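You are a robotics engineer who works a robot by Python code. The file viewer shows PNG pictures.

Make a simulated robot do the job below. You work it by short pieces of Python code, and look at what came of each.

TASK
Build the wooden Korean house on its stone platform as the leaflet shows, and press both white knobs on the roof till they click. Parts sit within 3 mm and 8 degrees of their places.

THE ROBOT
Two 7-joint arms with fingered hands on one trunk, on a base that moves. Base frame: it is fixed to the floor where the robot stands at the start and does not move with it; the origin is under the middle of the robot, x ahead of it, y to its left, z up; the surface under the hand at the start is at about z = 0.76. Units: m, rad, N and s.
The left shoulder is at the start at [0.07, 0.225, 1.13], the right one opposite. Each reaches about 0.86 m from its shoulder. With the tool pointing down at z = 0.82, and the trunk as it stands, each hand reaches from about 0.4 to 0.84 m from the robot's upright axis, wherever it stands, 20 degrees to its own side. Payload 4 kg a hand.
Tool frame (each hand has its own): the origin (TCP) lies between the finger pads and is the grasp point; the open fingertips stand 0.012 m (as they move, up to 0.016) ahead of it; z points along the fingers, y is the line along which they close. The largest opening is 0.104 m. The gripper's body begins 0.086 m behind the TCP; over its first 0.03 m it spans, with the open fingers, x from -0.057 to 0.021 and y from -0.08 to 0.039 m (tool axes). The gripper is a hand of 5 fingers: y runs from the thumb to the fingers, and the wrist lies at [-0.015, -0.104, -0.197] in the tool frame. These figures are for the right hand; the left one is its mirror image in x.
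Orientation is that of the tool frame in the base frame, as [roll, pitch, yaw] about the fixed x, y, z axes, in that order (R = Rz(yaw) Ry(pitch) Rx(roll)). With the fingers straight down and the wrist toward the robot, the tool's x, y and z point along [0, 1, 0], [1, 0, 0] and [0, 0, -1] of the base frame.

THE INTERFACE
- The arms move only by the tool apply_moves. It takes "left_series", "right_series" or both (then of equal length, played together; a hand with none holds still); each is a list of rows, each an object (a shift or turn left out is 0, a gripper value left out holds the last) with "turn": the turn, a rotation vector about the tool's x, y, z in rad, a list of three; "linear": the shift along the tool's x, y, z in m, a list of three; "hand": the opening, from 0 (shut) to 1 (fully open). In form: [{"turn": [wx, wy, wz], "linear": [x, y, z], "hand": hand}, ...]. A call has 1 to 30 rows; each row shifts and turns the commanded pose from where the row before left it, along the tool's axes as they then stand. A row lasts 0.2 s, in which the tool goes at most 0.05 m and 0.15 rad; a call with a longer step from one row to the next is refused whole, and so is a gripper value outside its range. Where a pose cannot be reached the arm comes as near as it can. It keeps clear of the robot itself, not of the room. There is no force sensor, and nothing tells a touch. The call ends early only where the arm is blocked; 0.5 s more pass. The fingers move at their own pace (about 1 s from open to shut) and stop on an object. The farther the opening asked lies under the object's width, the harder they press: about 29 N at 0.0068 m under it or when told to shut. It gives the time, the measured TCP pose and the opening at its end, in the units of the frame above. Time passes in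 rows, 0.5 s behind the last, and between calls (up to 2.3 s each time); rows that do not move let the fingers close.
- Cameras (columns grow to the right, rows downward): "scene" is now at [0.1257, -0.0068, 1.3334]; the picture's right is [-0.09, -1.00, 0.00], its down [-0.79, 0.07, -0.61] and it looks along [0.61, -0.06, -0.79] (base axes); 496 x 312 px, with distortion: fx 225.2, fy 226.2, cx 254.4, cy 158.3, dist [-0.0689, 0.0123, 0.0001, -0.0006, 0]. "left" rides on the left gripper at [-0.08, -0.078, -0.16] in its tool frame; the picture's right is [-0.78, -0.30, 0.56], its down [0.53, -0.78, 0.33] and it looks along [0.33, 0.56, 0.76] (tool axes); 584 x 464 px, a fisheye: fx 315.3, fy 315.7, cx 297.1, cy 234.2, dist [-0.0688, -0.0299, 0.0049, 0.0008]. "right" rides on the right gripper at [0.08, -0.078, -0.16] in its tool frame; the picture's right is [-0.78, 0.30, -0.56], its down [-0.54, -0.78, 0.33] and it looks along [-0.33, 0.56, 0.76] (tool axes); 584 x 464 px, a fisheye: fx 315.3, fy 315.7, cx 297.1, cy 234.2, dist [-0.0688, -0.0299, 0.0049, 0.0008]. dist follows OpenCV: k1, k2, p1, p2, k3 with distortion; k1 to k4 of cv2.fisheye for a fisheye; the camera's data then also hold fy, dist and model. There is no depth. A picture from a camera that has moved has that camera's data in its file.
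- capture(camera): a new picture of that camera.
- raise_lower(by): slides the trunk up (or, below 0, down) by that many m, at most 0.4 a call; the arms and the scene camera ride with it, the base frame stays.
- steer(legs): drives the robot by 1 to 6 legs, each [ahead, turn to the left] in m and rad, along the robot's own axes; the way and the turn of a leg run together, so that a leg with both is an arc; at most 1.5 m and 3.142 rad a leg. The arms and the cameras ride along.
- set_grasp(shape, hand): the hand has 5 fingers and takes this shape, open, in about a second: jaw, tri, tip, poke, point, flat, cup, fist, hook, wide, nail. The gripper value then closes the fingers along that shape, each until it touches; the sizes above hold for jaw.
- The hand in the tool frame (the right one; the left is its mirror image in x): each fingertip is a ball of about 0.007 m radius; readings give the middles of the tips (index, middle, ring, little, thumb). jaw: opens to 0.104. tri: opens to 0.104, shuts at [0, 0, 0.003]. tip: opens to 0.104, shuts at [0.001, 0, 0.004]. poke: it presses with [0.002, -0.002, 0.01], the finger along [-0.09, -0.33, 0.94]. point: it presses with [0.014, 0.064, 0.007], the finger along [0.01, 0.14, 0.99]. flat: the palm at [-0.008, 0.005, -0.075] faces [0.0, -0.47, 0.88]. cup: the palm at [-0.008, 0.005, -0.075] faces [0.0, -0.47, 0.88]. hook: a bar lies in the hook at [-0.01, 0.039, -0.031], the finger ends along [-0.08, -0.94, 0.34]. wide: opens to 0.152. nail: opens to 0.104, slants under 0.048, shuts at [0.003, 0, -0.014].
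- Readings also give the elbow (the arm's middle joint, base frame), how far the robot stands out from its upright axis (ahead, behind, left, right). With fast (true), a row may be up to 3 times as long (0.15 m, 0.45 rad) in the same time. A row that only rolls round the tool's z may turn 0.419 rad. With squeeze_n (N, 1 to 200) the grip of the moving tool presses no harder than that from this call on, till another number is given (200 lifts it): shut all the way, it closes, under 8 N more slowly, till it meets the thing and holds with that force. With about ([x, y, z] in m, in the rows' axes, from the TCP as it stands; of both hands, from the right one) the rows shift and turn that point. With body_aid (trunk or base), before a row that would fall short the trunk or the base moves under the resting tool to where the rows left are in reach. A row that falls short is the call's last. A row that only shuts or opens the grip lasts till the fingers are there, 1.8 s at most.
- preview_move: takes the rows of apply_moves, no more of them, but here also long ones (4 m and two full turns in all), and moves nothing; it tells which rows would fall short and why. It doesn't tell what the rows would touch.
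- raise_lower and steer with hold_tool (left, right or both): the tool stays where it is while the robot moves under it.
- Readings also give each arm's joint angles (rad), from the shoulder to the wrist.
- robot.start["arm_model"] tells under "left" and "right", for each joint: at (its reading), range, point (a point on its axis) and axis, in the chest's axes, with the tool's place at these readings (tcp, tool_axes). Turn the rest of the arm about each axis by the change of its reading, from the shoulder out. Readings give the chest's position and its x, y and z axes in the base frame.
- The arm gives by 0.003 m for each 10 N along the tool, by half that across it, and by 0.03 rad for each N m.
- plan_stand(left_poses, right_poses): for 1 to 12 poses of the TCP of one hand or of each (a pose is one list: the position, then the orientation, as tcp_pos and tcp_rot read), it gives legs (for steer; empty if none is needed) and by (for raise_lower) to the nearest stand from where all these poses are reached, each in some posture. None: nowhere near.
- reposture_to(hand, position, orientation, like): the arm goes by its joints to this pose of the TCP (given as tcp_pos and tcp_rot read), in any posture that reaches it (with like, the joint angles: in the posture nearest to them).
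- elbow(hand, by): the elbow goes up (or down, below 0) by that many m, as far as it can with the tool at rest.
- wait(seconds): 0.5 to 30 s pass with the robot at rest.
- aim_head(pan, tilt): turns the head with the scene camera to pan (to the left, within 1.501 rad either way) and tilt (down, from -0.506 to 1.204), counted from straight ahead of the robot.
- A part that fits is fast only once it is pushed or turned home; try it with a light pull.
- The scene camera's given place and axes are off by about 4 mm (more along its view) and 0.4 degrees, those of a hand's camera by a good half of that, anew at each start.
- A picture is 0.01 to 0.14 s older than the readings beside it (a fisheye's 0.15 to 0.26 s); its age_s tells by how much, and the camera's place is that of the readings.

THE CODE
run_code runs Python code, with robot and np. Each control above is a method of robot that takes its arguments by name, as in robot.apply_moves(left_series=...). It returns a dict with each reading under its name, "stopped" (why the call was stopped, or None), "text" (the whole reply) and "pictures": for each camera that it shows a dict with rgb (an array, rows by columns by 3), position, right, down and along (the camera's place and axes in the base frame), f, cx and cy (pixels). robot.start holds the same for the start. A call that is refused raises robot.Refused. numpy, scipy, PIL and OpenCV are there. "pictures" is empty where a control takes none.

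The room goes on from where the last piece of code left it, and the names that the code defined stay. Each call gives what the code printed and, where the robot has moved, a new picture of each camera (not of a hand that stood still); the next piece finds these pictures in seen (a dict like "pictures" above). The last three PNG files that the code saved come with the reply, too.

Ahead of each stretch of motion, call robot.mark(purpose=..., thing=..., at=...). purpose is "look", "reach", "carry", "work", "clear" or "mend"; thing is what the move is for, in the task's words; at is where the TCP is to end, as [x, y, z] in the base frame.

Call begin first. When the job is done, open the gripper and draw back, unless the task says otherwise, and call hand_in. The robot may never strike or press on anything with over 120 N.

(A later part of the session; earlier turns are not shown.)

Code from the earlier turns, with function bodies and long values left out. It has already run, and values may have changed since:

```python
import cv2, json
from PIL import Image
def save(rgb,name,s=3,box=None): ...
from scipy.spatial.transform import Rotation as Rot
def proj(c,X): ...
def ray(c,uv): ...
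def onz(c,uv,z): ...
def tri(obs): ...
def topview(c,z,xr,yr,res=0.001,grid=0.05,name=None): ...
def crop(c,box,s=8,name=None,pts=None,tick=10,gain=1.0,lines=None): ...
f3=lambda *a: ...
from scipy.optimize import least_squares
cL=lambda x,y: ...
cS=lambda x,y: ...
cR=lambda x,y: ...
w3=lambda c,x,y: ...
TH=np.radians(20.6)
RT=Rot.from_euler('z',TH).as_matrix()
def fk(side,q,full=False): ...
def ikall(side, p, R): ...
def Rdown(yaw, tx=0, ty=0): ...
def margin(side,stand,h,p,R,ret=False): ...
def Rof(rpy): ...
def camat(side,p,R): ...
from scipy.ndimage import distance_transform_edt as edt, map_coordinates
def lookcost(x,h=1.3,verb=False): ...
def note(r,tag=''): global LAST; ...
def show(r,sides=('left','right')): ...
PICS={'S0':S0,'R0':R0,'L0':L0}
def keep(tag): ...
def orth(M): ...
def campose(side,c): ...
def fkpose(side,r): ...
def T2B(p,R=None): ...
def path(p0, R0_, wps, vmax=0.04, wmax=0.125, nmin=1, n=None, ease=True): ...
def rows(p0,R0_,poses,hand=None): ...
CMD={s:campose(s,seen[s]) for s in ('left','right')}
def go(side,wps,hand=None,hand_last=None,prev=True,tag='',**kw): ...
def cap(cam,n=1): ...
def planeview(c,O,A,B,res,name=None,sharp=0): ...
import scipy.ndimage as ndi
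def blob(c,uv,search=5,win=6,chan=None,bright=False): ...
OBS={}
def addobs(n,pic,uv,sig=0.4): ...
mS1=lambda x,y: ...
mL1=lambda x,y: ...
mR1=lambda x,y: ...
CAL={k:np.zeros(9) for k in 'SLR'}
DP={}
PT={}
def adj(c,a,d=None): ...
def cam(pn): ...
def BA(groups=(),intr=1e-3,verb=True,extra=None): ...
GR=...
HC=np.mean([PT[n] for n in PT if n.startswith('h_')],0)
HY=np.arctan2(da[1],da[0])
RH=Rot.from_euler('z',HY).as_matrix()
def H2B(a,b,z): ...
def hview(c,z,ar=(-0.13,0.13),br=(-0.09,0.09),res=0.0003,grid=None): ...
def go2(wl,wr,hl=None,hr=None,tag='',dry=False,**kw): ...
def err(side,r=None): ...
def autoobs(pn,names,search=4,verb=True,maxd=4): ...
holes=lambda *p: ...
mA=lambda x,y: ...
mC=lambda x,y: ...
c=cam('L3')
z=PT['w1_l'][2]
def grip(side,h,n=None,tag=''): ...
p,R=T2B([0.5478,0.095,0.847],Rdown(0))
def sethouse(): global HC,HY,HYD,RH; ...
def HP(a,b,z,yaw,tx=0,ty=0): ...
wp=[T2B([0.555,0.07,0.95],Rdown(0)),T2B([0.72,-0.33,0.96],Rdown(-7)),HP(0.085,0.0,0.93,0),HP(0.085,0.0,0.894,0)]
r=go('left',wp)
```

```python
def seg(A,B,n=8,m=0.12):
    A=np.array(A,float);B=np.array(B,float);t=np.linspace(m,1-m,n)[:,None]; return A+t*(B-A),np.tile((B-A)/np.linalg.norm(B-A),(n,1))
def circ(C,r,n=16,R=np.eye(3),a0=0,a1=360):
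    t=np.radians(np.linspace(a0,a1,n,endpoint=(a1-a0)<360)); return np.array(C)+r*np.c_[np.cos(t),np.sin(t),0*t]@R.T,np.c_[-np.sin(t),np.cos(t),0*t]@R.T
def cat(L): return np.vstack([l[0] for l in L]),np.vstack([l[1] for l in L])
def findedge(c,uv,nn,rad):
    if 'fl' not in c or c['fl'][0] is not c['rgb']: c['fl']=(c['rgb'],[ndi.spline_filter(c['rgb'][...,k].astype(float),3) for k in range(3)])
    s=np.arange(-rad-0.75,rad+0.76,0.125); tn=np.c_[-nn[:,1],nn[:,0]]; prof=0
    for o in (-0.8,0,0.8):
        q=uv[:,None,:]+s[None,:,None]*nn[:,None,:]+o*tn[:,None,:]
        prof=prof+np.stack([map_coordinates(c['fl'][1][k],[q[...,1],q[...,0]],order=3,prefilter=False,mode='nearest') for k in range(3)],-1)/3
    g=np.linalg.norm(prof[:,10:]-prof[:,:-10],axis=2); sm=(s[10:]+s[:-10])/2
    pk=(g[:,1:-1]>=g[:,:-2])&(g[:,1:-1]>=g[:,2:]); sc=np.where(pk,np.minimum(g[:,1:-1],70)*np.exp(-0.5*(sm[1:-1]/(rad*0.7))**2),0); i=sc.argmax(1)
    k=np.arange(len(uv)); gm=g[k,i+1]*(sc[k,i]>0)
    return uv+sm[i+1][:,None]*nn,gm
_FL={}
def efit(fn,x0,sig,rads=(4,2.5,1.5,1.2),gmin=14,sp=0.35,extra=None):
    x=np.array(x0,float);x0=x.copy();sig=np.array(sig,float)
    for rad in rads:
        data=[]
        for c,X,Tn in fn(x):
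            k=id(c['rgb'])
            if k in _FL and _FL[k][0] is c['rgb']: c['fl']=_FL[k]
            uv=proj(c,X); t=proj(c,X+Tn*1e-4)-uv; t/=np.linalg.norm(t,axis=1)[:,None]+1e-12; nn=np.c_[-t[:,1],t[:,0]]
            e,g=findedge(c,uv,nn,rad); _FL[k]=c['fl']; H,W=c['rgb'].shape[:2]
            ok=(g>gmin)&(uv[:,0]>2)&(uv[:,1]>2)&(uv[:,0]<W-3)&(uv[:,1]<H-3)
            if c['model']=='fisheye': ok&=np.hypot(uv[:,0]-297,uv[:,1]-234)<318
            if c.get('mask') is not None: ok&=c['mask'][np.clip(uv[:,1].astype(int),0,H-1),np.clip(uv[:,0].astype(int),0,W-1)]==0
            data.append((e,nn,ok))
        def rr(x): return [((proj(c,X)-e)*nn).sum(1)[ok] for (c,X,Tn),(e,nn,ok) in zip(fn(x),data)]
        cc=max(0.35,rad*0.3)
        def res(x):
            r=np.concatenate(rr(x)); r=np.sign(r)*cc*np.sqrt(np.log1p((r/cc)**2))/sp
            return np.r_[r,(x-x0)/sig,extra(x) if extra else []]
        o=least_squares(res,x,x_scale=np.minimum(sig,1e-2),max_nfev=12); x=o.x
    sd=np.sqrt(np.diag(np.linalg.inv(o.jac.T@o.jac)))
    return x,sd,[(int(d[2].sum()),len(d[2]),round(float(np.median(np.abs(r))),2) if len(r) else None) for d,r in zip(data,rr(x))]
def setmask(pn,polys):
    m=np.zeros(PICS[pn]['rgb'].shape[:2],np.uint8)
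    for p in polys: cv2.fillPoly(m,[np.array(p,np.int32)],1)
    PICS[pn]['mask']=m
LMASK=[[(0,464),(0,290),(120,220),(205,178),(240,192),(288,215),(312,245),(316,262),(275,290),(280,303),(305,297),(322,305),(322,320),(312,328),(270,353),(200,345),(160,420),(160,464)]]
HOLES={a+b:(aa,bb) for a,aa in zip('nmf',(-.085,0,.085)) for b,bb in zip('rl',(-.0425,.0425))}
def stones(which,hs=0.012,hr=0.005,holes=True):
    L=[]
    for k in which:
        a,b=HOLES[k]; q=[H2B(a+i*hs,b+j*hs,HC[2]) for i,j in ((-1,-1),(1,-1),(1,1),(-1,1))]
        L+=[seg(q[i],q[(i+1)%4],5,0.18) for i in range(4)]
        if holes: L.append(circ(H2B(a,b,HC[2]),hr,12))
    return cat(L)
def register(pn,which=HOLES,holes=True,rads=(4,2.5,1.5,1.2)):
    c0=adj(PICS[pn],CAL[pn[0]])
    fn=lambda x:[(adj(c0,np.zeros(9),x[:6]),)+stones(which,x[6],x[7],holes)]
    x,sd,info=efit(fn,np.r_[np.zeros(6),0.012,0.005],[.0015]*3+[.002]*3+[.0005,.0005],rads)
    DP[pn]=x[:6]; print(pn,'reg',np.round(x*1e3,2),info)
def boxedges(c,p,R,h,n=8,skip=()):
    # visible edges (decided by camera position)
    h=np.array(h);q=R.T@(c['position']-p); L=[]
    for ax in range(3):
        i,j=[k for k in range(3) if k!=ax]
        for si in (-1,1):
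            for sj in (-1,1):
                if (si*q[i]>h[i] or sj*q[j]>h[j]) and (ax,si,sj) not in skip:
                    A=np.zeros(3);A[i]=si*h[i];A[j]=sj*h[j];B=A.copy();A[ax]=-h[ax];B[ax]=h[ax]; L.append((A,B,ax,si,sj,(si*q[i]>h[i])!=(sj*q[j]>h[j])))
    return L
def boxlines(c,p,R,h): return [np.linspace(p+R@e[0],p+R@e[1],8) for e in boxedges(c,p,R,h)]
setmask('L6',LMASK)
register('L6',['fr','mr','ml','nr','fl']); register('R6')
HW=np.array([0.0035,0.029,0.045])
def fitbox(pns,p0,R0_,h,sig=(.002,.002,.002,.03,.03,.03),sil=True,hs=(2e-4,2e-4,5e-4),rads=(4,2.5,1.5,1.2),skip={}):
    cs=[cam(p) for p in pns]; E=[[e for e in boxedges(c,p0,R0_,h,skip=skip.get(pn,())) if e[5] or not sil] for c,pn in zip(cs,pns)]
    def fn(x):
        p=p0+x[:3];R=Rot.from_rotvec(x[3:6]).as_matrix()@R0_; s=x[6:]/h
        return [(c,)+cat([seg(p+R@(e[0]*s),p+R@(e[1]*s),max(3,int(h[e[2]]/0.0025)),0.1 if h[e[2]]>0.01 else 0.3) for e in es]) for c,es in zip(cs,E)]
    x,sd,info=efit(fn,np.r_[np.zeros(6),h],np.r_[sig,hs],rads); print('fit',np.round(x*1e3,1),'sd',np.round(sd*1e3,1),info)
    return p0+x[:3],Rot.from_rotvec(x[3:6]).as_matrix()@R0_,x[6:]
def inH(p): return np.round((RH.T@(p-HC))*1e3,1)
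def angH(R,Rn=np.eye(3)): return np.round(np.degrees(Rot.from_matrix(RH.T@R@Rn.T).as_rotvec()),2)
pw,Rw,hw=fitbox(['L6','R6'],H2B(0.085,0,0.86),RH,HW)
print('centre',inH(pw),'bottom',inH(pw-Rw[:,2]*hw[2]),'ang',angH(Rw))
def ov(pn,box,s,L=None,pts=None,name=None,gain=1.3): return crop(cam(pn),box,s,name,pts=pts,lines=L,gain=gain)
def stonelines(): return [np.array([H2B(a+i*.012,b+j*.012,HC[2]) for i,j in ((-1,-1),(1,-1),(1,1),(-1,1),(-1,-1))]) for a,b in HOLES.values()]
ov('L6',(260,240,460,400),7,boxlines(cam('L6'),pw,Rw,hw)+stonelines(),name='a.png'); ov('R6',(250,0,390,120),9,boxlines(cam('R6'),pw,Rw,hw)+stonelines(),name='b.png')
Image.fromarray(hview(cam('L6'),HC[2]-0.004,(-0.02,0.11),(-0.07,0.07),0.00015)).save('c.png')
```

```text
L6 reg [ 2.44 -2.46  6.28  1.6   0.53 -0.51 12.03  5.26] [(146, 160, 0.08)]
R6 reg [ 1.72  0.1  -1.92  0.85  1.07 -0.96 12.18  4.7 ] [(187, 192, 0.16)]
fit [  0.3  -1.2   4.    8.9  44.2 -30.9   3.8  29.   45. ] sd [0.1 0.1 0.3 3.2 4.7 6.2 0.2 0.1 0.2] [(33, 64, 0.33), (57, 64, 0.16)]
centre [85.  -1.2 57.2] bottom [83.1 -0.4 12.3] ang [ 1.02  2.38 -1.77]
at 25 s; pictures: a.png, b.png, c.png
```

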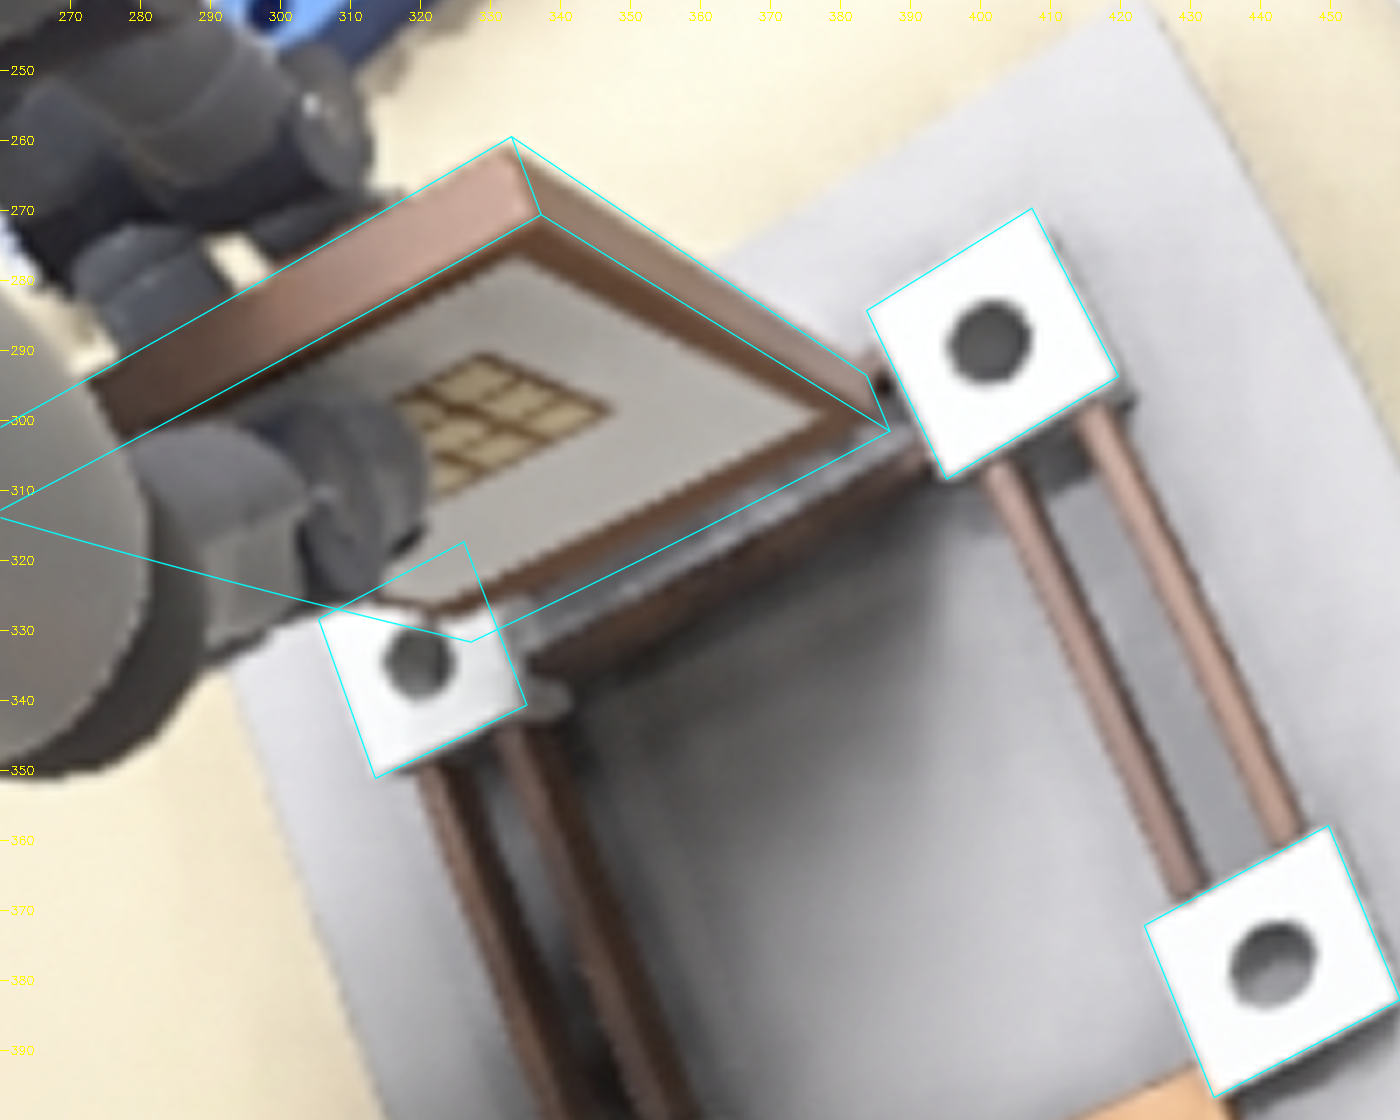

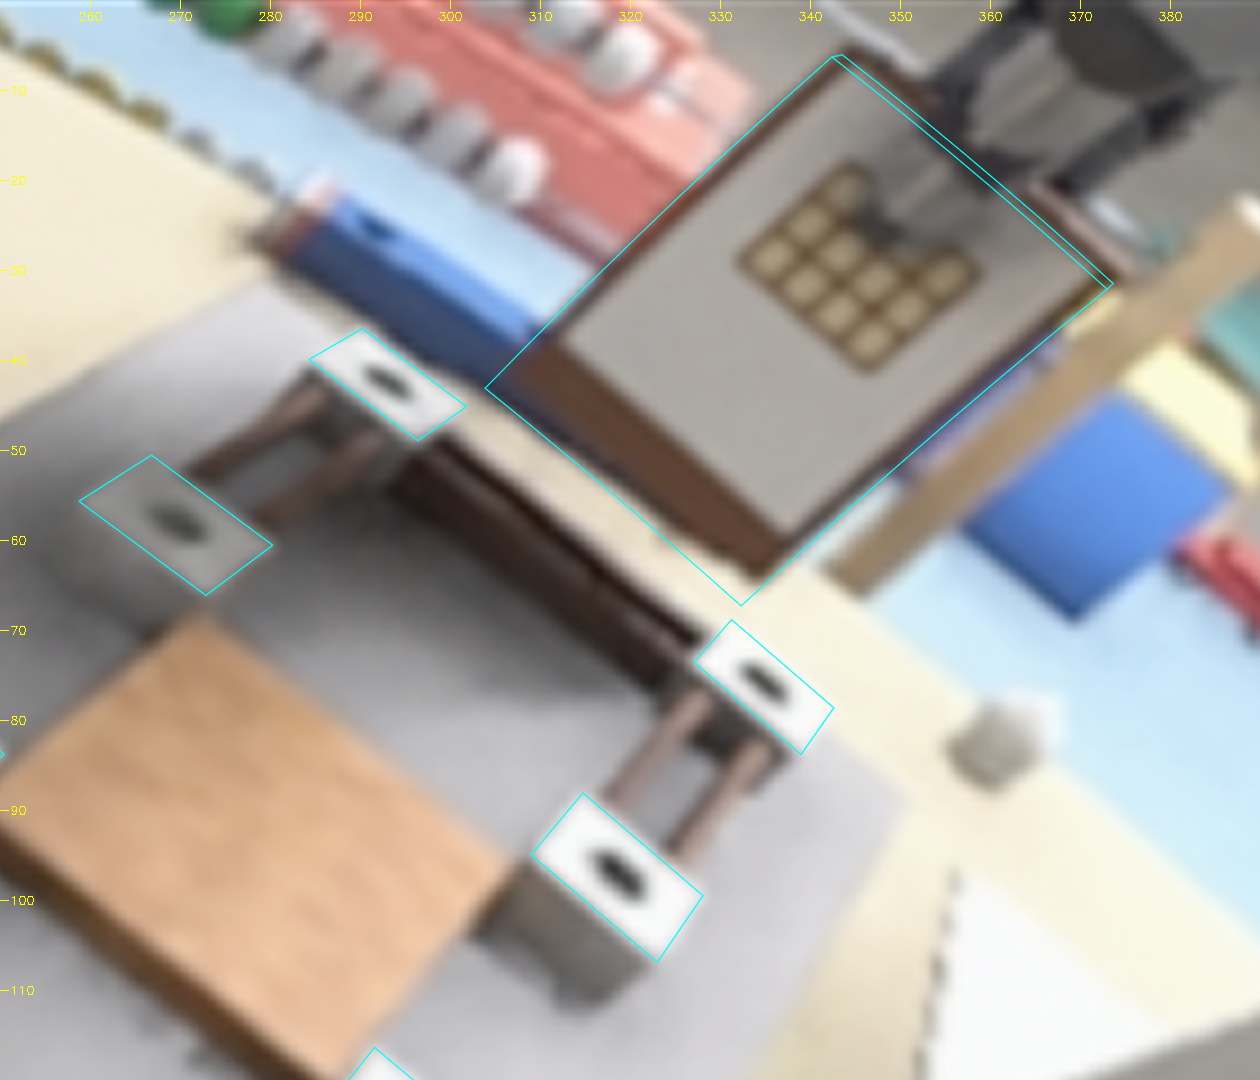

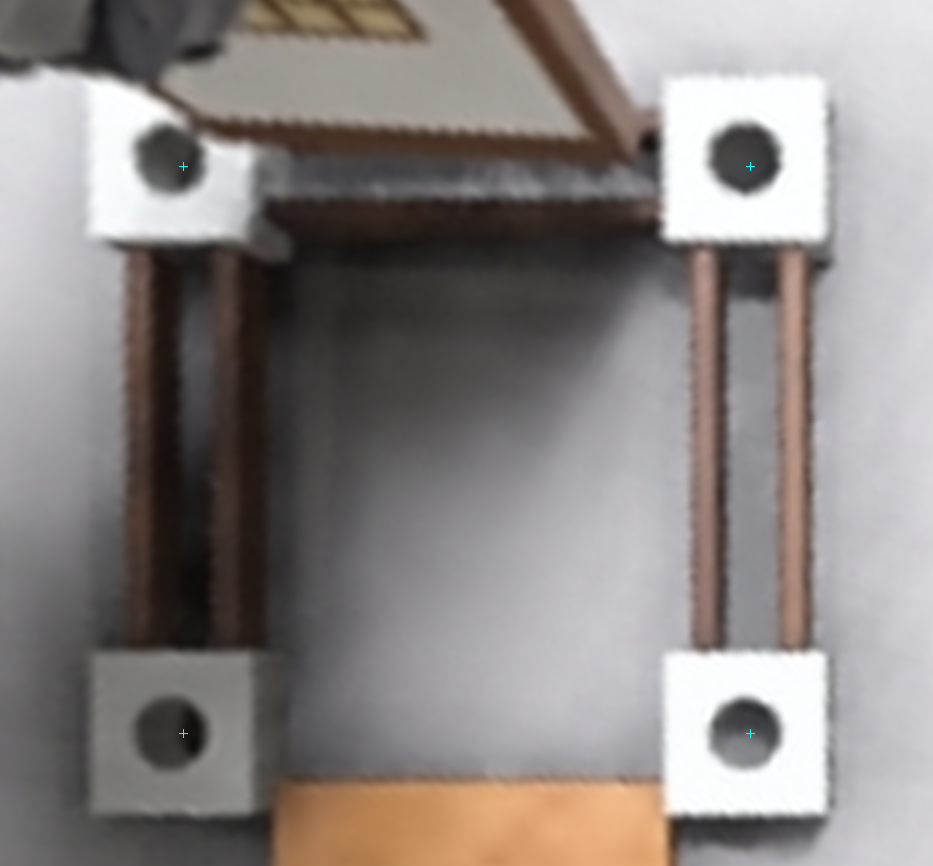

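```python
print(PICS['L6']['position'],seen['left']['position'],campose('left',PICS['L6'])[0]-CMD['left'][0],PICS['L6']['age_s'],seen['left']['age_s'])
for pn in ('L6',):
    c=cam(pn)
    for k in ['fr','mr','ml','nr','fl']: addobs('h_'+k,pn,proj(c,H2B(*HOLES[k],HC[2])),0.25)
m6=lambda x,y:np.array([260+x/6,200+y/6])
addobs('b2_r','L6',m6(396,98),0.4); addobs('b2_m','L6',m6(230,246),0.4); addobs('kn1','L6',[396,170],0.8); addobs('kn2','L6',[489,77],0.8)
DP['L6']=np.zeros(6)
BA(GR); sethouse()
for n in ('w1_l','g1_m','g2_m','b1_m','b2_m','r_m','kn1','g3_m','b3_m'): print(n,np.round(RT.T@PT[n],4))
a=crop(seen['left'],(300,250,480,430),4); b=crop(PICS['L6'],(300,250,480,430),4); Image.fromarray(np.hstack([a,b])).save('a.png')
```

```text
[ 0.821  -0.2312  1.0533] [ 0.821  -0.2312  1.0533] [ 9.16641488e-06  6.38132703e-04 -1.12002422e-03] 0.207 0.207
cost 53.20143655895106 348
S [ 0.6 -0.7  7.7 -2.   4.3 -1.1 -0. ] [-0. -0.]
L [ 0.3 -1.   1.  -0.7  1.   3.2  0. ] [-0. -0.]
R [ 0.6  1.  -1.8 -1.  -1.7 -0.1  0. ] [-0.  0.]
L0 [-0.6  1.  -0.3  0.5  0.1  0.2] rms 0.39 []
L1 [-0.1  0.  -2.1 -0.3  1.1 -1. ] rms 0.48 []
L3 [-0.2  0.1 -0.8  0.1  0.1  0.5] rms 0.23 []
L6 [ 1.4 -1.2  3.2  0.  -1.   0.1] rms 0.38 []
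R0 [-1.3 -0.5 -0.1  0.3  0.1 -1.2] rms 0.43 []
R1 [ 0.1 -0.2 -0.3 -0.5  0.4  1.2] rms 0.41 []
R2 [ 0.   0.2 -0.   0.1  0.1 -0.2] rms 0.29 []
R3 [ 0.5  0.6  0.6  0.3 -0.2  0.2] rms 0.29 []
S0 [-0.3 -0.2  0.6 -0.3  0.1  0.2] rms 0.39 []
S1 [ 0.5  0.1 -0.7  0.1 -0.  -0.3] rms 0.50 []
house [ 0.6923 -0.4263  0.8051] -8.777803214799922 scale 0.9999046731422311
w1_l [0.5478 0.1239 0.8582]
g1_m [0.6989 0.0621 0.7781]
g2_m [0.7913 0.1268 0.7782]
b1_m [0.7259 0.0228 0.7834]
b2_m [ 0.8952 -0.4185  0.7834]
r_m [ 0.7544 -0.1518  0.824 ]
kn1 [ 0.8844 -0.5522  0.7745]
g3_m [ 0.6985 -0.7994  0.7781]
b3_m [ 0.3775 -0.6668  0.7834]
at 25 s; pictures: a.png
```

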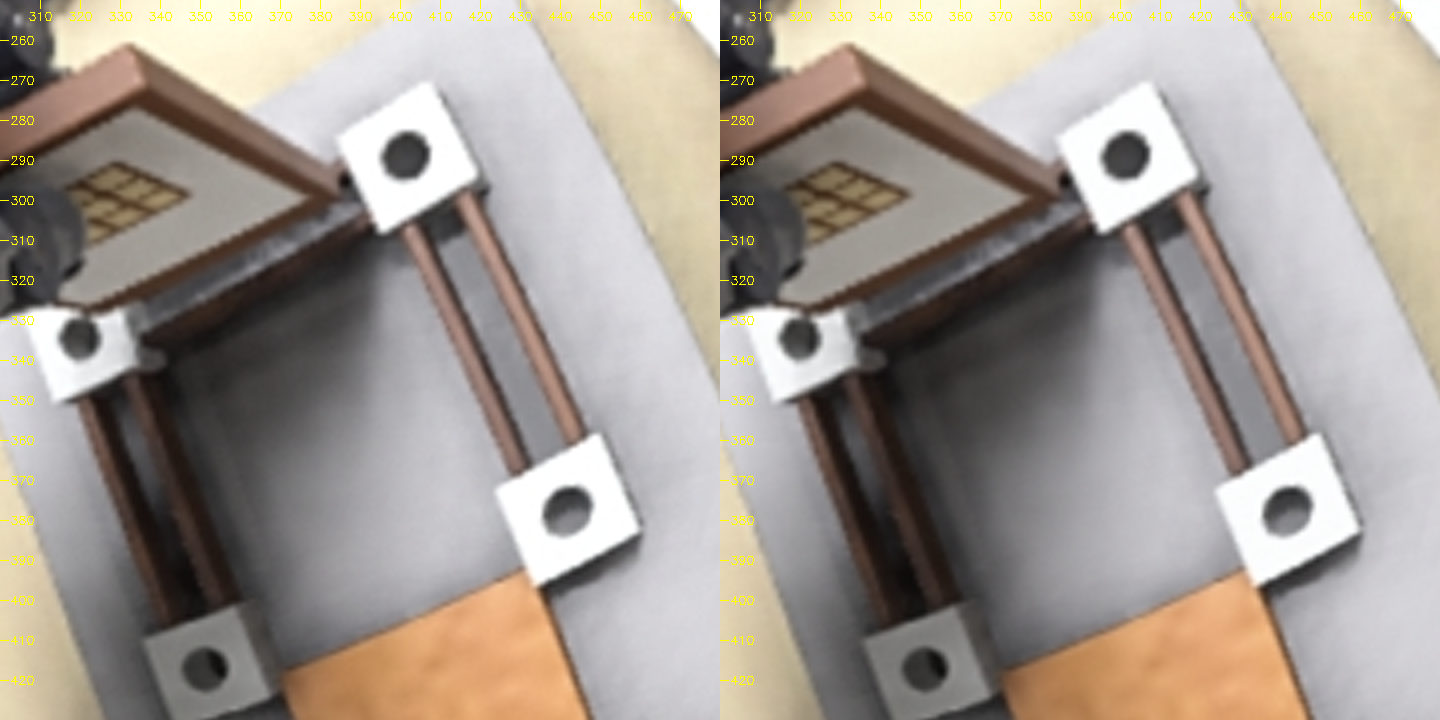

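```python
import copy
sv=copy.deepcopy((CAL,DP,PT))
BA(GR,1.0); sethouse()
CAL,DP,PT=copy.deepcopy(sv); sethouse()
# L-only triangulation pairs with given poses
for n in ('h_fr','h_ml','h_nr','b2_r','g1_m','r_m'):
    o=OBS[n]; ks=[k for k in o if k[0]!='S']
    print(n,[(a+b,round(tri([(adj(PICS[k],CAL[k[0]]),o[k][0]) for k in (a,b)])[0][2],4)) for i,a in enumerate(ks) for b in ks[i+1:]])
register('L6',['fr','mr','ml','nr','fl']); register('R6')
mb=lambda x,y:np.array([250+x/9,y/9]); ma=lambda x,y:np.array([260+x/7,240+y/7])
for n,(a,b) in {'br':(ma(868,416),mb(757,579)),'bl':(ma(435,617),mb(508,369)),'tr':(ma(538,222),mb(1128,281)),'in_br':(ma(822,411),mb(789,531)),'in_tr':(ma(518,254),mb(1095,274))}.items():
    X,r=tri([(cam('L6'),a),(cam('R6'),b)]); print(n,inH(X),r)
```

```text
cost 51.047072259886065 348
S [ 0.6 -1.2  6.5  1.7  3.9 -1.   3.4] [-0.1 -1.2]
L [ 0.3 -0.9  0.5 -0.4  0.6  2.9  3.6] [-0.7 -0.1]
R [ 0.4  1.2 -1.4 -1.1 -2.  -0.1  1.4] [0.2 0.1]
L0 [-0.6  1.  -0.1  0.3 -0.1  0.1] rms 0.41 []
L1 [-0.3  0.1 -1.7  0.1  1.2 -0.9] rms 0.47 []
L3 [ 0.  -0.1 -1.  -0.   0.   0.4] rms 0.23 []
L6 [ 1.4 -1.   2.8  0.1 -0.9  0.2] rms 0.37 []
R0 [-1.2 -0.6 -0.1  0.3  0.1 -1.3] rms 0.44 []
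R1 [ 0.  -0.2 -0.3 -0.4  0.5  1.3] rms 0.41 []
R2 [-0.   0.2 -0.1  0.   0.1 -0.2] rms 0.29 []
R3 [ 0.5  0.6  0.5  0.3 -0.2  0.2] rms 0.30 []
S0 [-0.1 -0.3  0.4 -0.4 -0.   0.2] rms 0.40 []
S1 [ 0.3  0.2 -0.5  0.3 -0.  -0.3] rms 0.49 []
house [ 0.6924 -0.4263  0.804 ] -8.777554019155929 scale 0.9992533651554161
house [ 0.6923 -0.4263  0.8051] -8.777803214799922 scale 0.9999046731422311
h_fr [('R0R1', np.float64(0.8058)), ('R0L1', np.float64(0.8048)), ('R0L0', np.float64(0.8082)), ('R0R3', np.float64(0.8006)), ('R0L6', np.float64(0.8086)), ('R1L1', np.float64(0.8072)), ('R1L0', np.float64(0.8059)), ('R1R3', np.float64(0.8039)), ('R1L6', np.float64(0.8169)), ('L1L0', np.float64(0.8041)), ('L1R3', np.float64(0.8026)), ('L1L6', np.float64(0.8122)), ('L0R3', np.float64(0.8045)), ('L0L6', np.float64(0.8068)), ('R3L6', np.float64(0.8056))]
h_ml [('R0L0', np.float64(0.809)), ('R0R1', np.float64(0.8061)), ('R0L1', np.float64(0.8053)), ('R0R3', np.float64(0.8012)), ('R0L6', np.float64(0.8066)), ('L0R1', np.float64(0.8071)), ('L0L1', np.float64(0.8064)), ('L0R3', np.float64(0.8052)), ('L0L6', np.float64(0.8067)), ('R1L1', np.float64(0.8068)), ('R1R3', np.float64(0.8039)), ('R1L6', np.float64(0.8082)), ('L1R3', np.float64(0.8028)), ('L1L6', np.float64(0.8073)), ('R3L6', np.float64(0.8051))]
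h_nr [('R0L0', np.float64(0.8091)), ('R0R1', np.float64(0.8066)), ('R0L1', np.float64(0.8057)), ('R0R3', np.float64(0.8004)), ('R0L6', np.float64(0.8065)), ('L0R1', np.float64(0.8071)), ('L0L1', np.float64(0.8061)), ('L0R3', np.float64(0.8054)), ('L0L6', np.float64(0.8068)), ('R1L1', np.float64(0.8074)), ('R1R3', np.float64(0.8043)), ('R1L6', np.float64(0.8046)), ('L1R3', np.float64(0.8028)), ('L1L6', np.float64(0.8081)), ('R3L6', np.float64(0.8043))]
b2_r [('R1L1', np.float64(0.7822)), ('R1L6', np.float64(0.8086)), ('L1L6', np.float64(0.7834))]
g1_m [('R0L0', np.float64(0.781)), ('R0L1', np.float64(0.7775)), ('R0L3', np.float64(0.7793)), ('L0L1', np.float64(0.7813)), ('L0L3', np.float64(0.7825)), ('L1L3', np.float64(0.7791))]
r_m [('R0L0', np.float64(0.8264)), ('R0L1', np.float64(0.8232)), ('R0L3', np.float64(0.8254)), ('L0L1', np.float64(0.8259)), ('L0L3', np.float64(0.8237)), ('L1L3', np.float64(0.825))]
L6 reg [ 1.64 -1.68  3.79  1.19  0.16  0.18 12.03  5.26] [(146, 160, 0.07)]
R6 reg [ 1.09 -0.17 -2.11  0.47 -0.06 -0.1  12.19  4.7 ] [(187, 192, 0.16)]
br [ 79.9 -28.4  17.1] [array([-0.5,  0.2]), array([0.2, 0.3])]
bl [83.7 28.9 17.6] [array([ 0.9, -0.2]), array([-0.2, -0.4])]
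tr [ 79.8 -32.1 106.1] [array([0.1, 0. ]), array([-0.,  0.])]
in_br [ 79.8 -26.4  28.4] [array([-0.8,  0.3]), array([0.2, 0.4])]
in_tr [ 80.  -28.1 102.9] [array([-0.5,  0.1]), array([0.1, 0.2])]
at 25 s; pictures: none, as the robot has not moved
```

```python
def rH(x,y,z): return RH@Rot.from_rotvec(np.radians([x,y,z])).as_matrix()
def BH(a,b,z): return HC+RH@np.array([a,b,z])*1e-3
pw,Rw,hw=fitbox(['L6','R6'],BH(85.2,-1.3,61.5),rH(2,0,-3.5),HW,rads=(2,1.5,1.2),hs=(2e-4,3e-4,1e-3))
print('centre',inH(pw),'bottom',inH(pw-Rw[:,2]*hw[2]),'ang',angH(Rw))
pw,Rw,hw=fitbox(['L6','R6'],pw,Rw,hw,sil=False,rads=(1.2,1.2),hs=(2e-4,3e-4,1e-3))
print('centre',inH(pw),'bottom',inH(pw-Rw[:,2]*hw[2]),'ang',angH(Rw))
ov('L6',(260,240,460,400),7,boxlines(cam('L6'),pw,Rw,hw)+stonelines(),name='a.png'); ov('R6',(250,0,390,120),9,boxlines(cam('R6'),pw,Rw,hw)+stonelines(),name='b.png')
```

```text
fit [  0.3  -0.   -2.3 -16.4   7.5   9.1   3.6  29.1  45.9] sd [0.1 0.1 0.2 2.9 3.6 5.3 0.1 0.1 0.2] [(40, 64, 0.08), (57, 64, 0.11)]
centre [85.4 -1.4 59.2] bottom [85.  -0.4 13.3] ang [ 1.15  0.6  -2.99]
fit [ 0.1  0.1 -0.4  1.  -0.7  7.7  3.5 29.1 46.1] sd [0.1 0.1 0.2 2.1 2.2 3.6 0.  0.1 0.2] [(70, 96, 0.09), (87, 96, 0.18)]
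centre [85.5 -1.3 58.8] bottom [85.1 -0.3 12.7] ang [ 1.2   0.55 -2.55]
at 25 s; pictures: a.png, b.png
```

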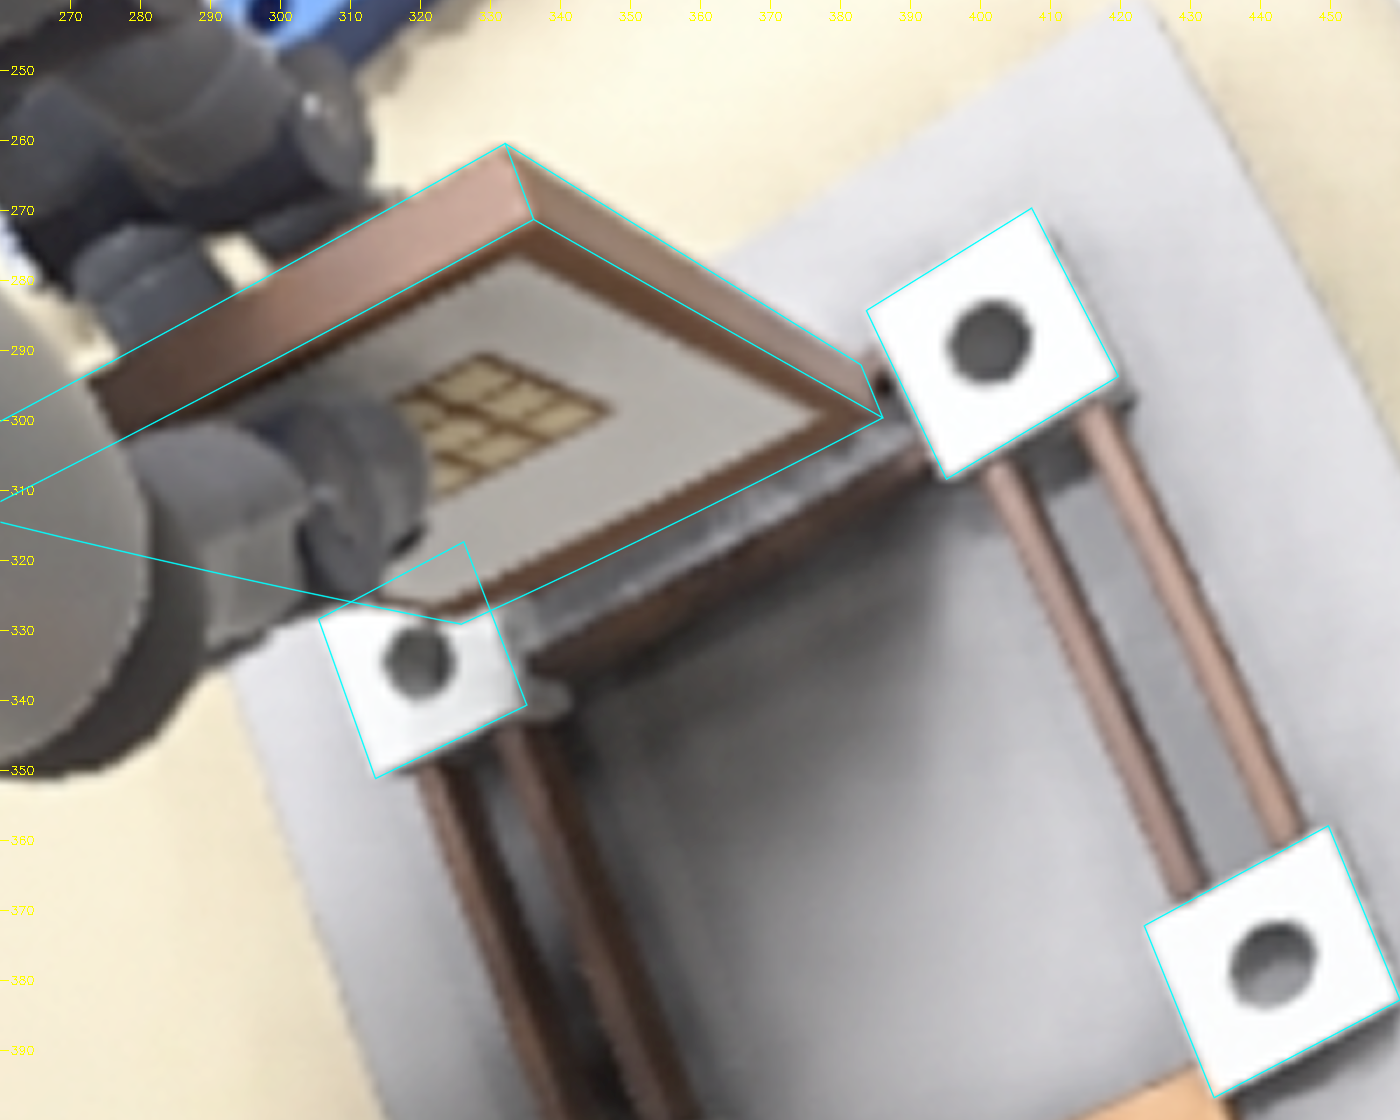

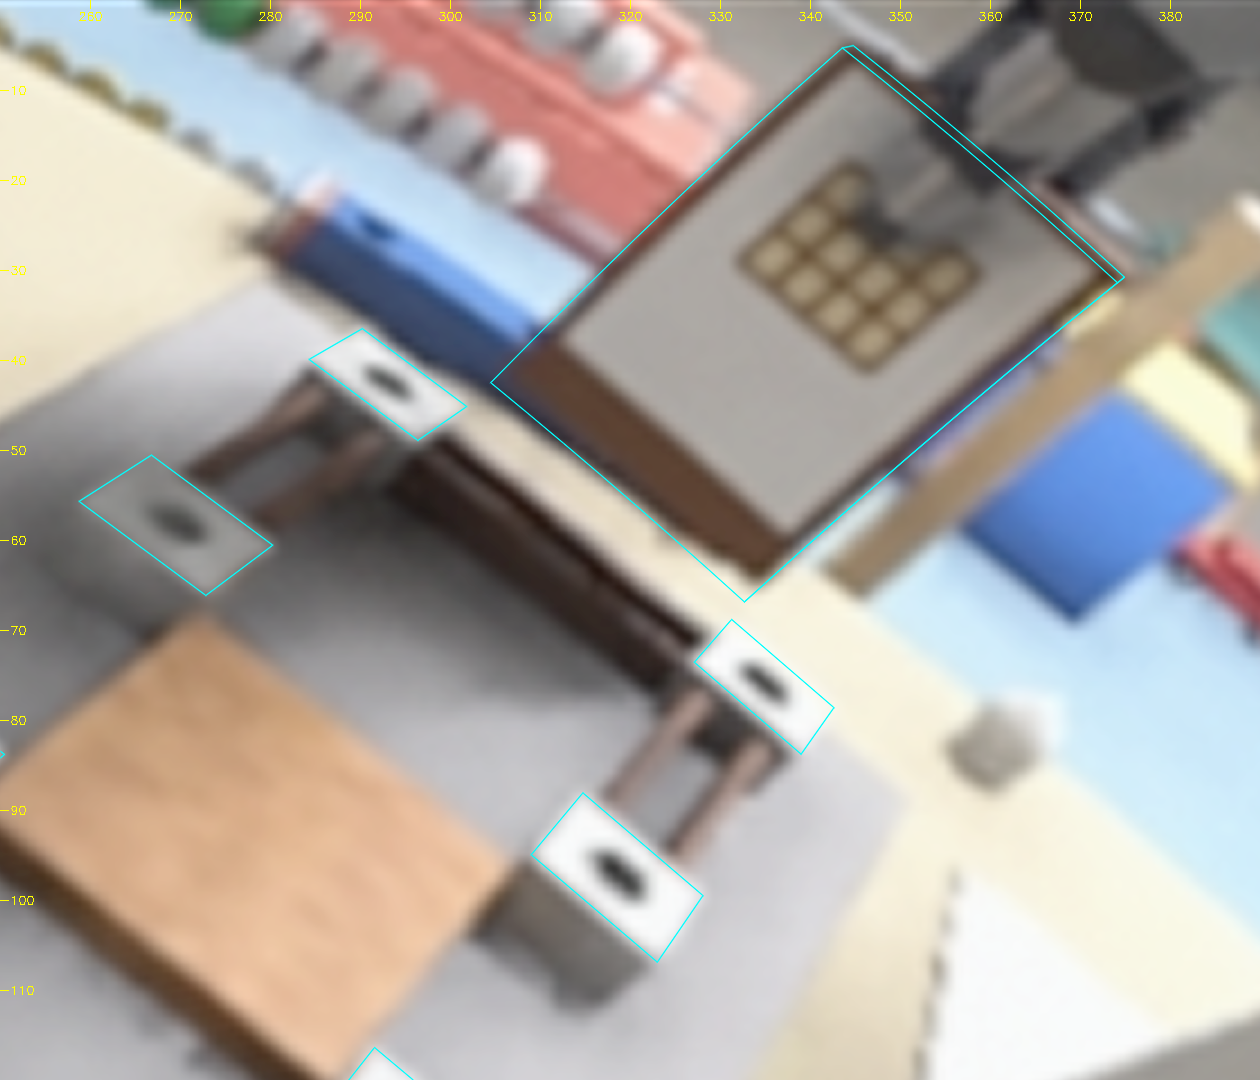

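```python
HW=np.array([0.0035,0.029,0.044])
pw,Rw,hw=fitbox(['L6','R6'],BH(85.4,-1.3,60.8),rH(1.2,0.5,-2.7),HW,sil=False,rads=(1.2,1.0),hs=(1e-4,2e-4,4e-4))
print('centre',inH(pw),'bottom',inH(pw-Rw[:,2]*hw[2]),'ang',angH(Rw))
def moved(side,pm,Rm,pt,Rt):
    D=Rt@Rm.T; p,R=CMD[side]; return pt+D@(p-pm),D@R
bot=pw-Rw[:,2]*hw[2]
w1=moved('left',bot,Rw,BH(85,0,6),RH); w2=moved('left',bot,Rw,BH(85,0,0.5),RH)
go('left',[w1,w2],vmax=0.008,wmax=0.03); err('left')
PICS['L7']=cap('left',2); PICS['R7']=cap('right',2); setmask('L7',LMASK)
register('L7',['fr','mr','ml','nr']); register('R7')
pw,Rw,hw=fitbox(['L7','R7'],BH(85,0,44.5),RH,hw,sil=False,rads=(1.5,1.2,1.0),hs=(1e-4,2e-4,3e-4))
print('centre',inH(pw),'bottom',inH(pw-Rw[:,2]*hw[2]),'ang',angH(Rw))
ov('L7',(260,240,460,400),7,boxlines(cam('L7'),pw,Rw,hw),name='a.png'); ov('R7',(250,0,390,120),9,boxlines(cam('R7'),pw,Rw,hw),name='b.png')
```

```text
fit [ 0.1 -0.1 -1.1 -5.4  6.9  1.9  3.5 29.1 44.6] sd [0.1 0.1 0.2 2.3 2.5 4.3 0.  0.1 0.2] [(60, 93, 0.12), (80, 93, 0.2)]
centre [85.5 -1.4 59.7] bottom [84.8 -0.6 15.2] ang [ 0.97  0.95 -2.6 ]
left read-cmd mm [ 0.4 -3.8  6.3] fk-cmd [-0.5 -4.4  5.8] rot mrad [-3.6 -7.1 -5.7] open 0.0026
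L7 reg [ 1.41 -0.72 -2.41 -0.64 -0.53 -0.04 12.05  5.28] [(100, 128, 0.07)]
R7 reg [-0.96  0.31 -1.46  0.4  -0.67 -0.46 12.19  4.73] [(182, 192, 0.09)]
fit [ 0.4  0.1 -0.8 12.6 10.5 -6.1  3.6 29.2 44.6] sd [0.1 0.1 0.2 3.4 2.4 5.7 0.1 0.1 0.2] [(40, 93, 0.2), (58, 73, 0.37)]
centre [85.4 -0.  43.7] bottom [85.   0.6 -0.9] ang [ 0.83  0.44 -0.35]
at 26 s; pictures: scene, left, a.png, b.png
```

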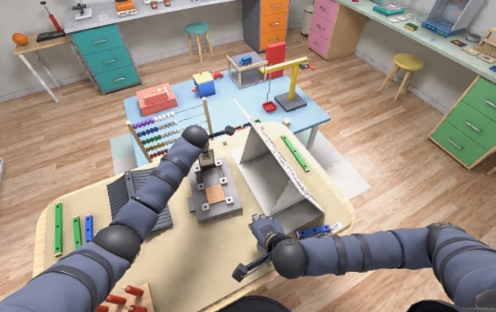

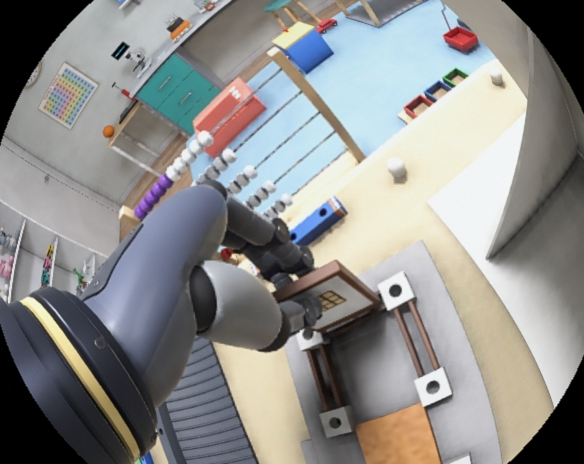

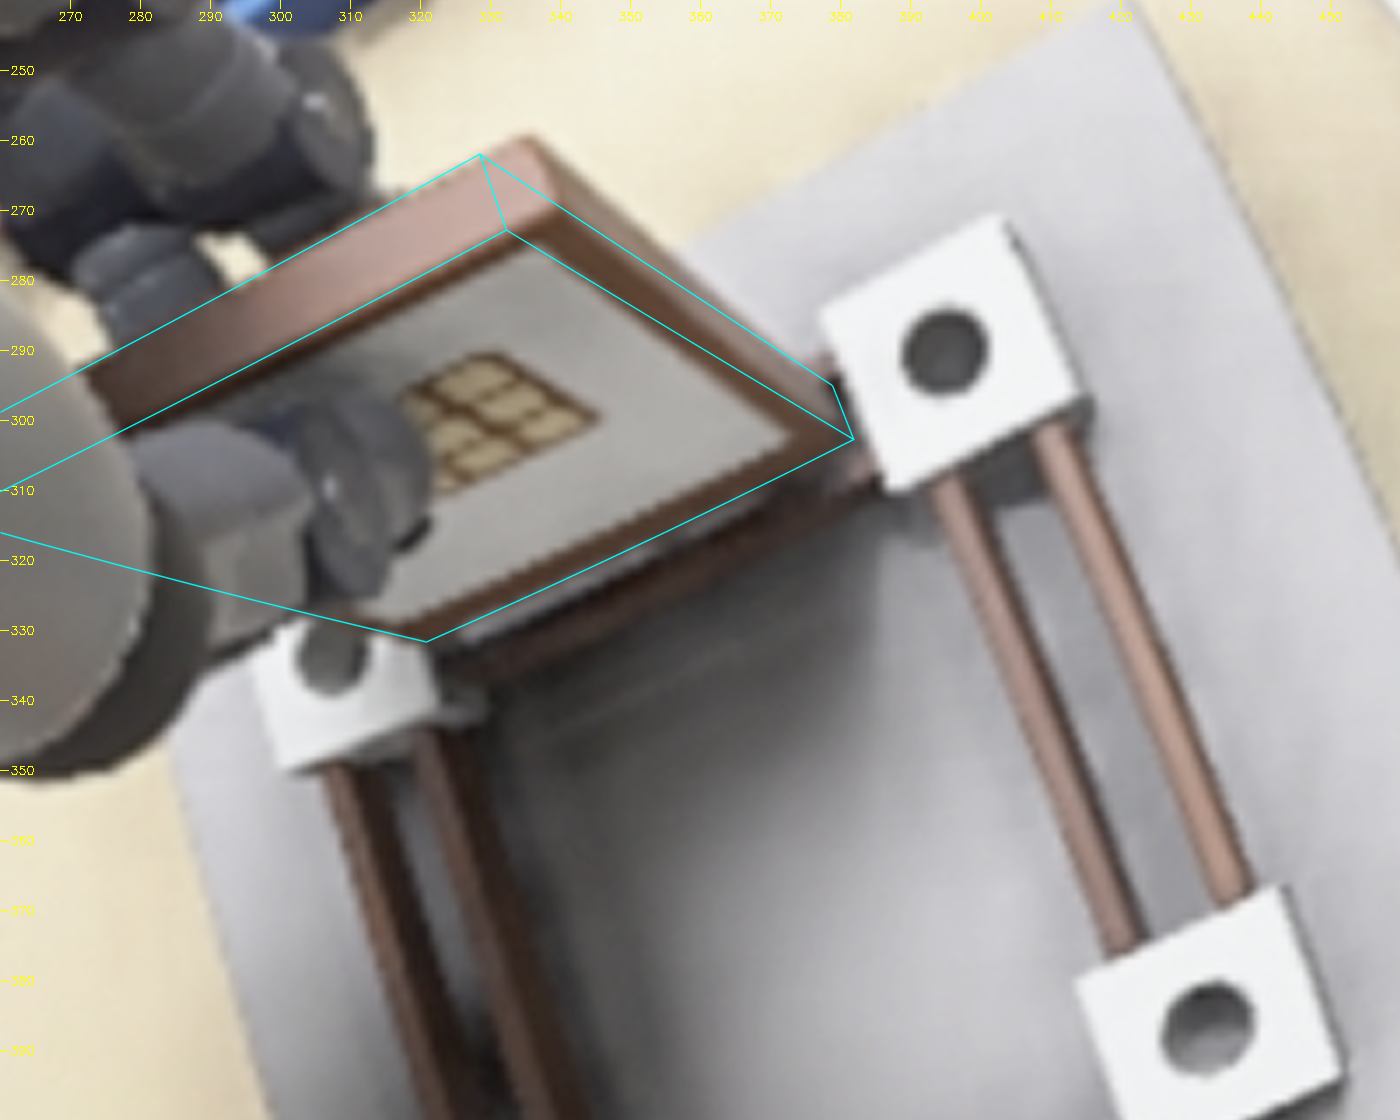

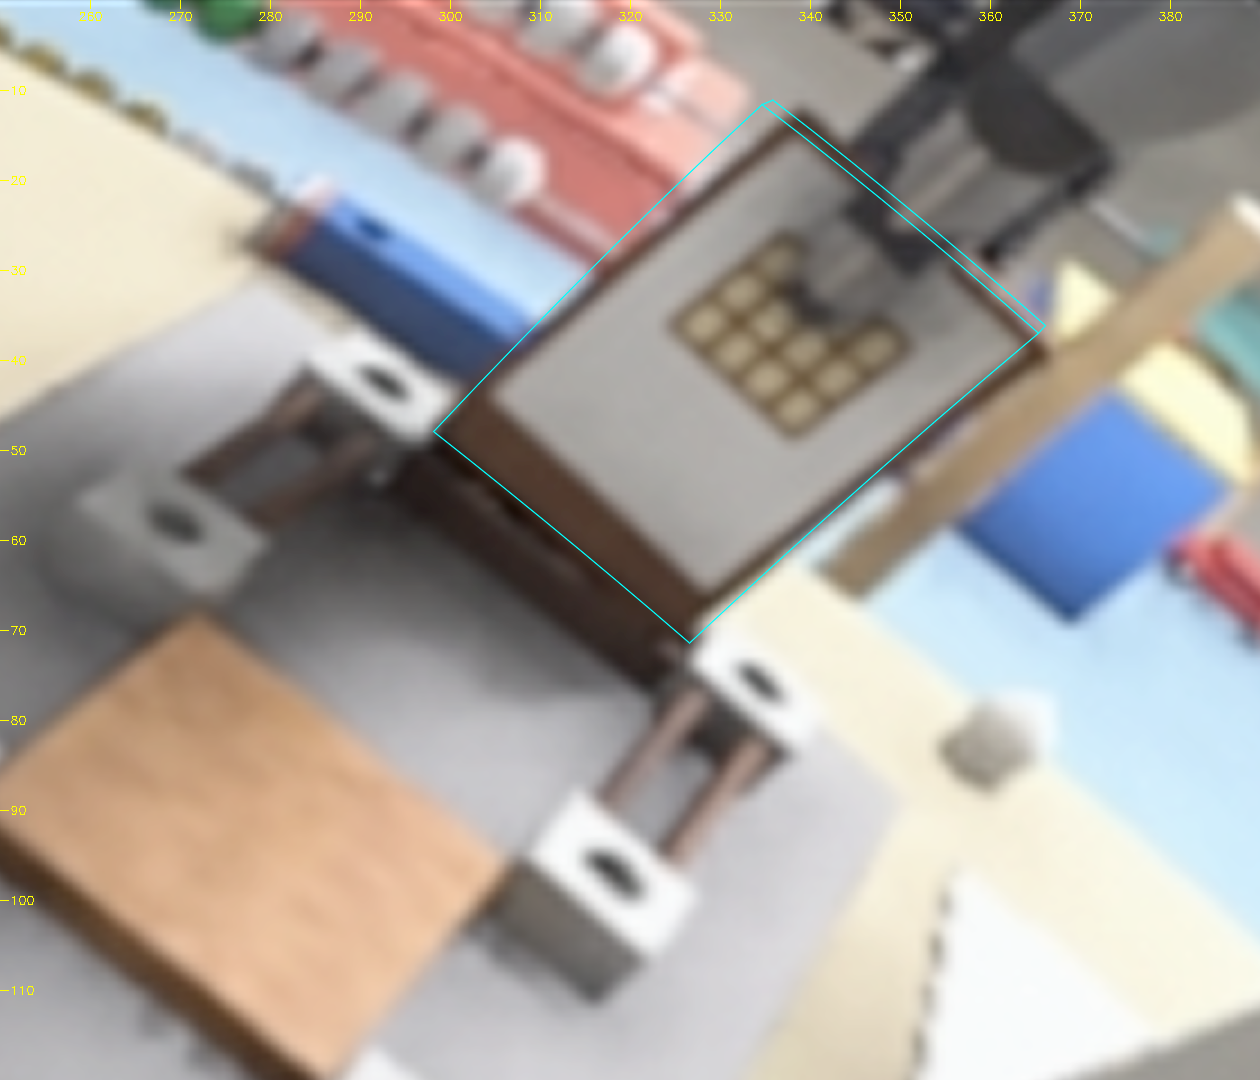

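```python
print(LAST['text'])
r=robot.capture(camera='left'); print({k:v for k,v in r.items() if k not in('pictures','text')})
for pn in ('L6','L7'):
    p,R=campose('left',PICS[pn]); pc=adj(PICS[pn],np.zeros(9),DP[pn]); p2,R2=campose('left',pc); print(pn,inH(p),angH(R,Rdown(0)),'true',inH(p2),angH(R2,Rdown(0)))
print('cmd',inH(CMD['left'][0]),angH(CMD['left'][1],Rdown(0)))
pw7,Rw7,hw7=fitbox(['L7','R7'],BH(85,-1.5,45),rH(4,0,0),hw,sil=False,rads=(2,1.5,1.2,1.0),hs=(1e-4,2e-4,3e-4))
print('centre',inH(pw7),'bottom',inH(pw7-Rw7[:,2]*hw7[2]),'ang',angH(Rw7))
for s in (-1,1): print(inH(pw7+Rw7@(hw7*[0,s,-1])))
ov('L7',(280,240,420,360),10,boxlines(cam('L7'),pw7,Rw7,hw7),name='a.png'); ov('R7',(270,0,380,100),11,boxlines(cam('R7'),pw7,Rw7,hw7),name='b.png',gain=1.8)
```

```text
time: 26.1
left_tcp_pos: [0.8816, -0.1403, 0.8856]
left_tcp_rot: [3.118, 0.02, 1.816]
left_opening: 0.0026
left_shape: tri
left_fingertips: [[-0.0088, 0.0067, 0.0046], [0.0096, 0.0083, 0.003], [0.025, -0.0041, -0.0649], [0.0368, -0.005, -0.0712], [0.0001, -0.0099, 0.0029]]
left_joint angles: [0.642, 0.131, -0.627, 1.185, -0.024, -1.187, 0.864]
left_elbow: [0.5057, 0.0029, 1.0661]
right_tcp_pos: [0.5455, -0.2999, 0.8586]
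right_tcp_rot: [-3.141, 0.004, 1.847]
right_opening: 0.1039
right_shape: jaw
right_fingertips: [[0.0061, 0.0588, 0.0034], [-0.0113, 0.0588, 0.0035], [-0.0287, 0.0588, 0.0004], [-0.043, 0.0574, -0.0194], [0.0, -0.0587, 0.0024]]
right_joint angles: [0.552, 0.614, -1.557, 2.149, -0.063, -1.358, 1.318]
right_elbow: [0.4217, -0.6517, 1.0826]
left joints allow a turn about the tool's z of: [1.745, -1.047]
trunk travel left (down, up): [-0.816, 0.124]
robot x, y, heading: [0.2128, -0.2421, -0.026]
stands out: [0.71, 0.27, 0.332, 0.462]
chest position: [0.2139, -0.2476, 1.3214]
chest axes: [[0.9997, -0.024, 0.0007], [0.024, 0.9997, 0.0008], [-0.0008, -0.0008, 1.0]]
head pan, tilt: [-0.091, 0.909]
{'stopped': None, 'taken': ''}
L6 [85.2  0.1 87.8] [-0.26  0.05 -0.21] true [86.4 -1.6 91.6] [-0.19  0.04 -0.2 ]
L7 [84.4 -1.8 77.9] [-1.16 -1.37  2.24] true [85.7 -2.9 75.5] [-1.2  -1.39  2.24]
cmd [84.   1.4 74.2] [-0.97 -0.95  2.57]
fit [ 0.7  0.2 -2.   0.8 10.4 13.4  3.6 29.1 44.7] sd [0.1 0.1 0.2 2.2 2.5 4.2 0.1 0.1 0.2] [(64, 93, 0.12), (66, 73, 0.25)]
centre [85.7 -1.4 43. ] bottom [85.2  1.9 -1.5] ang [4.17 0.6  0.75]
[ 85.6 -27.2  -3.6]
[84.8 30.9  0.6]
at 26 s; pictures: a.png, b.png
```

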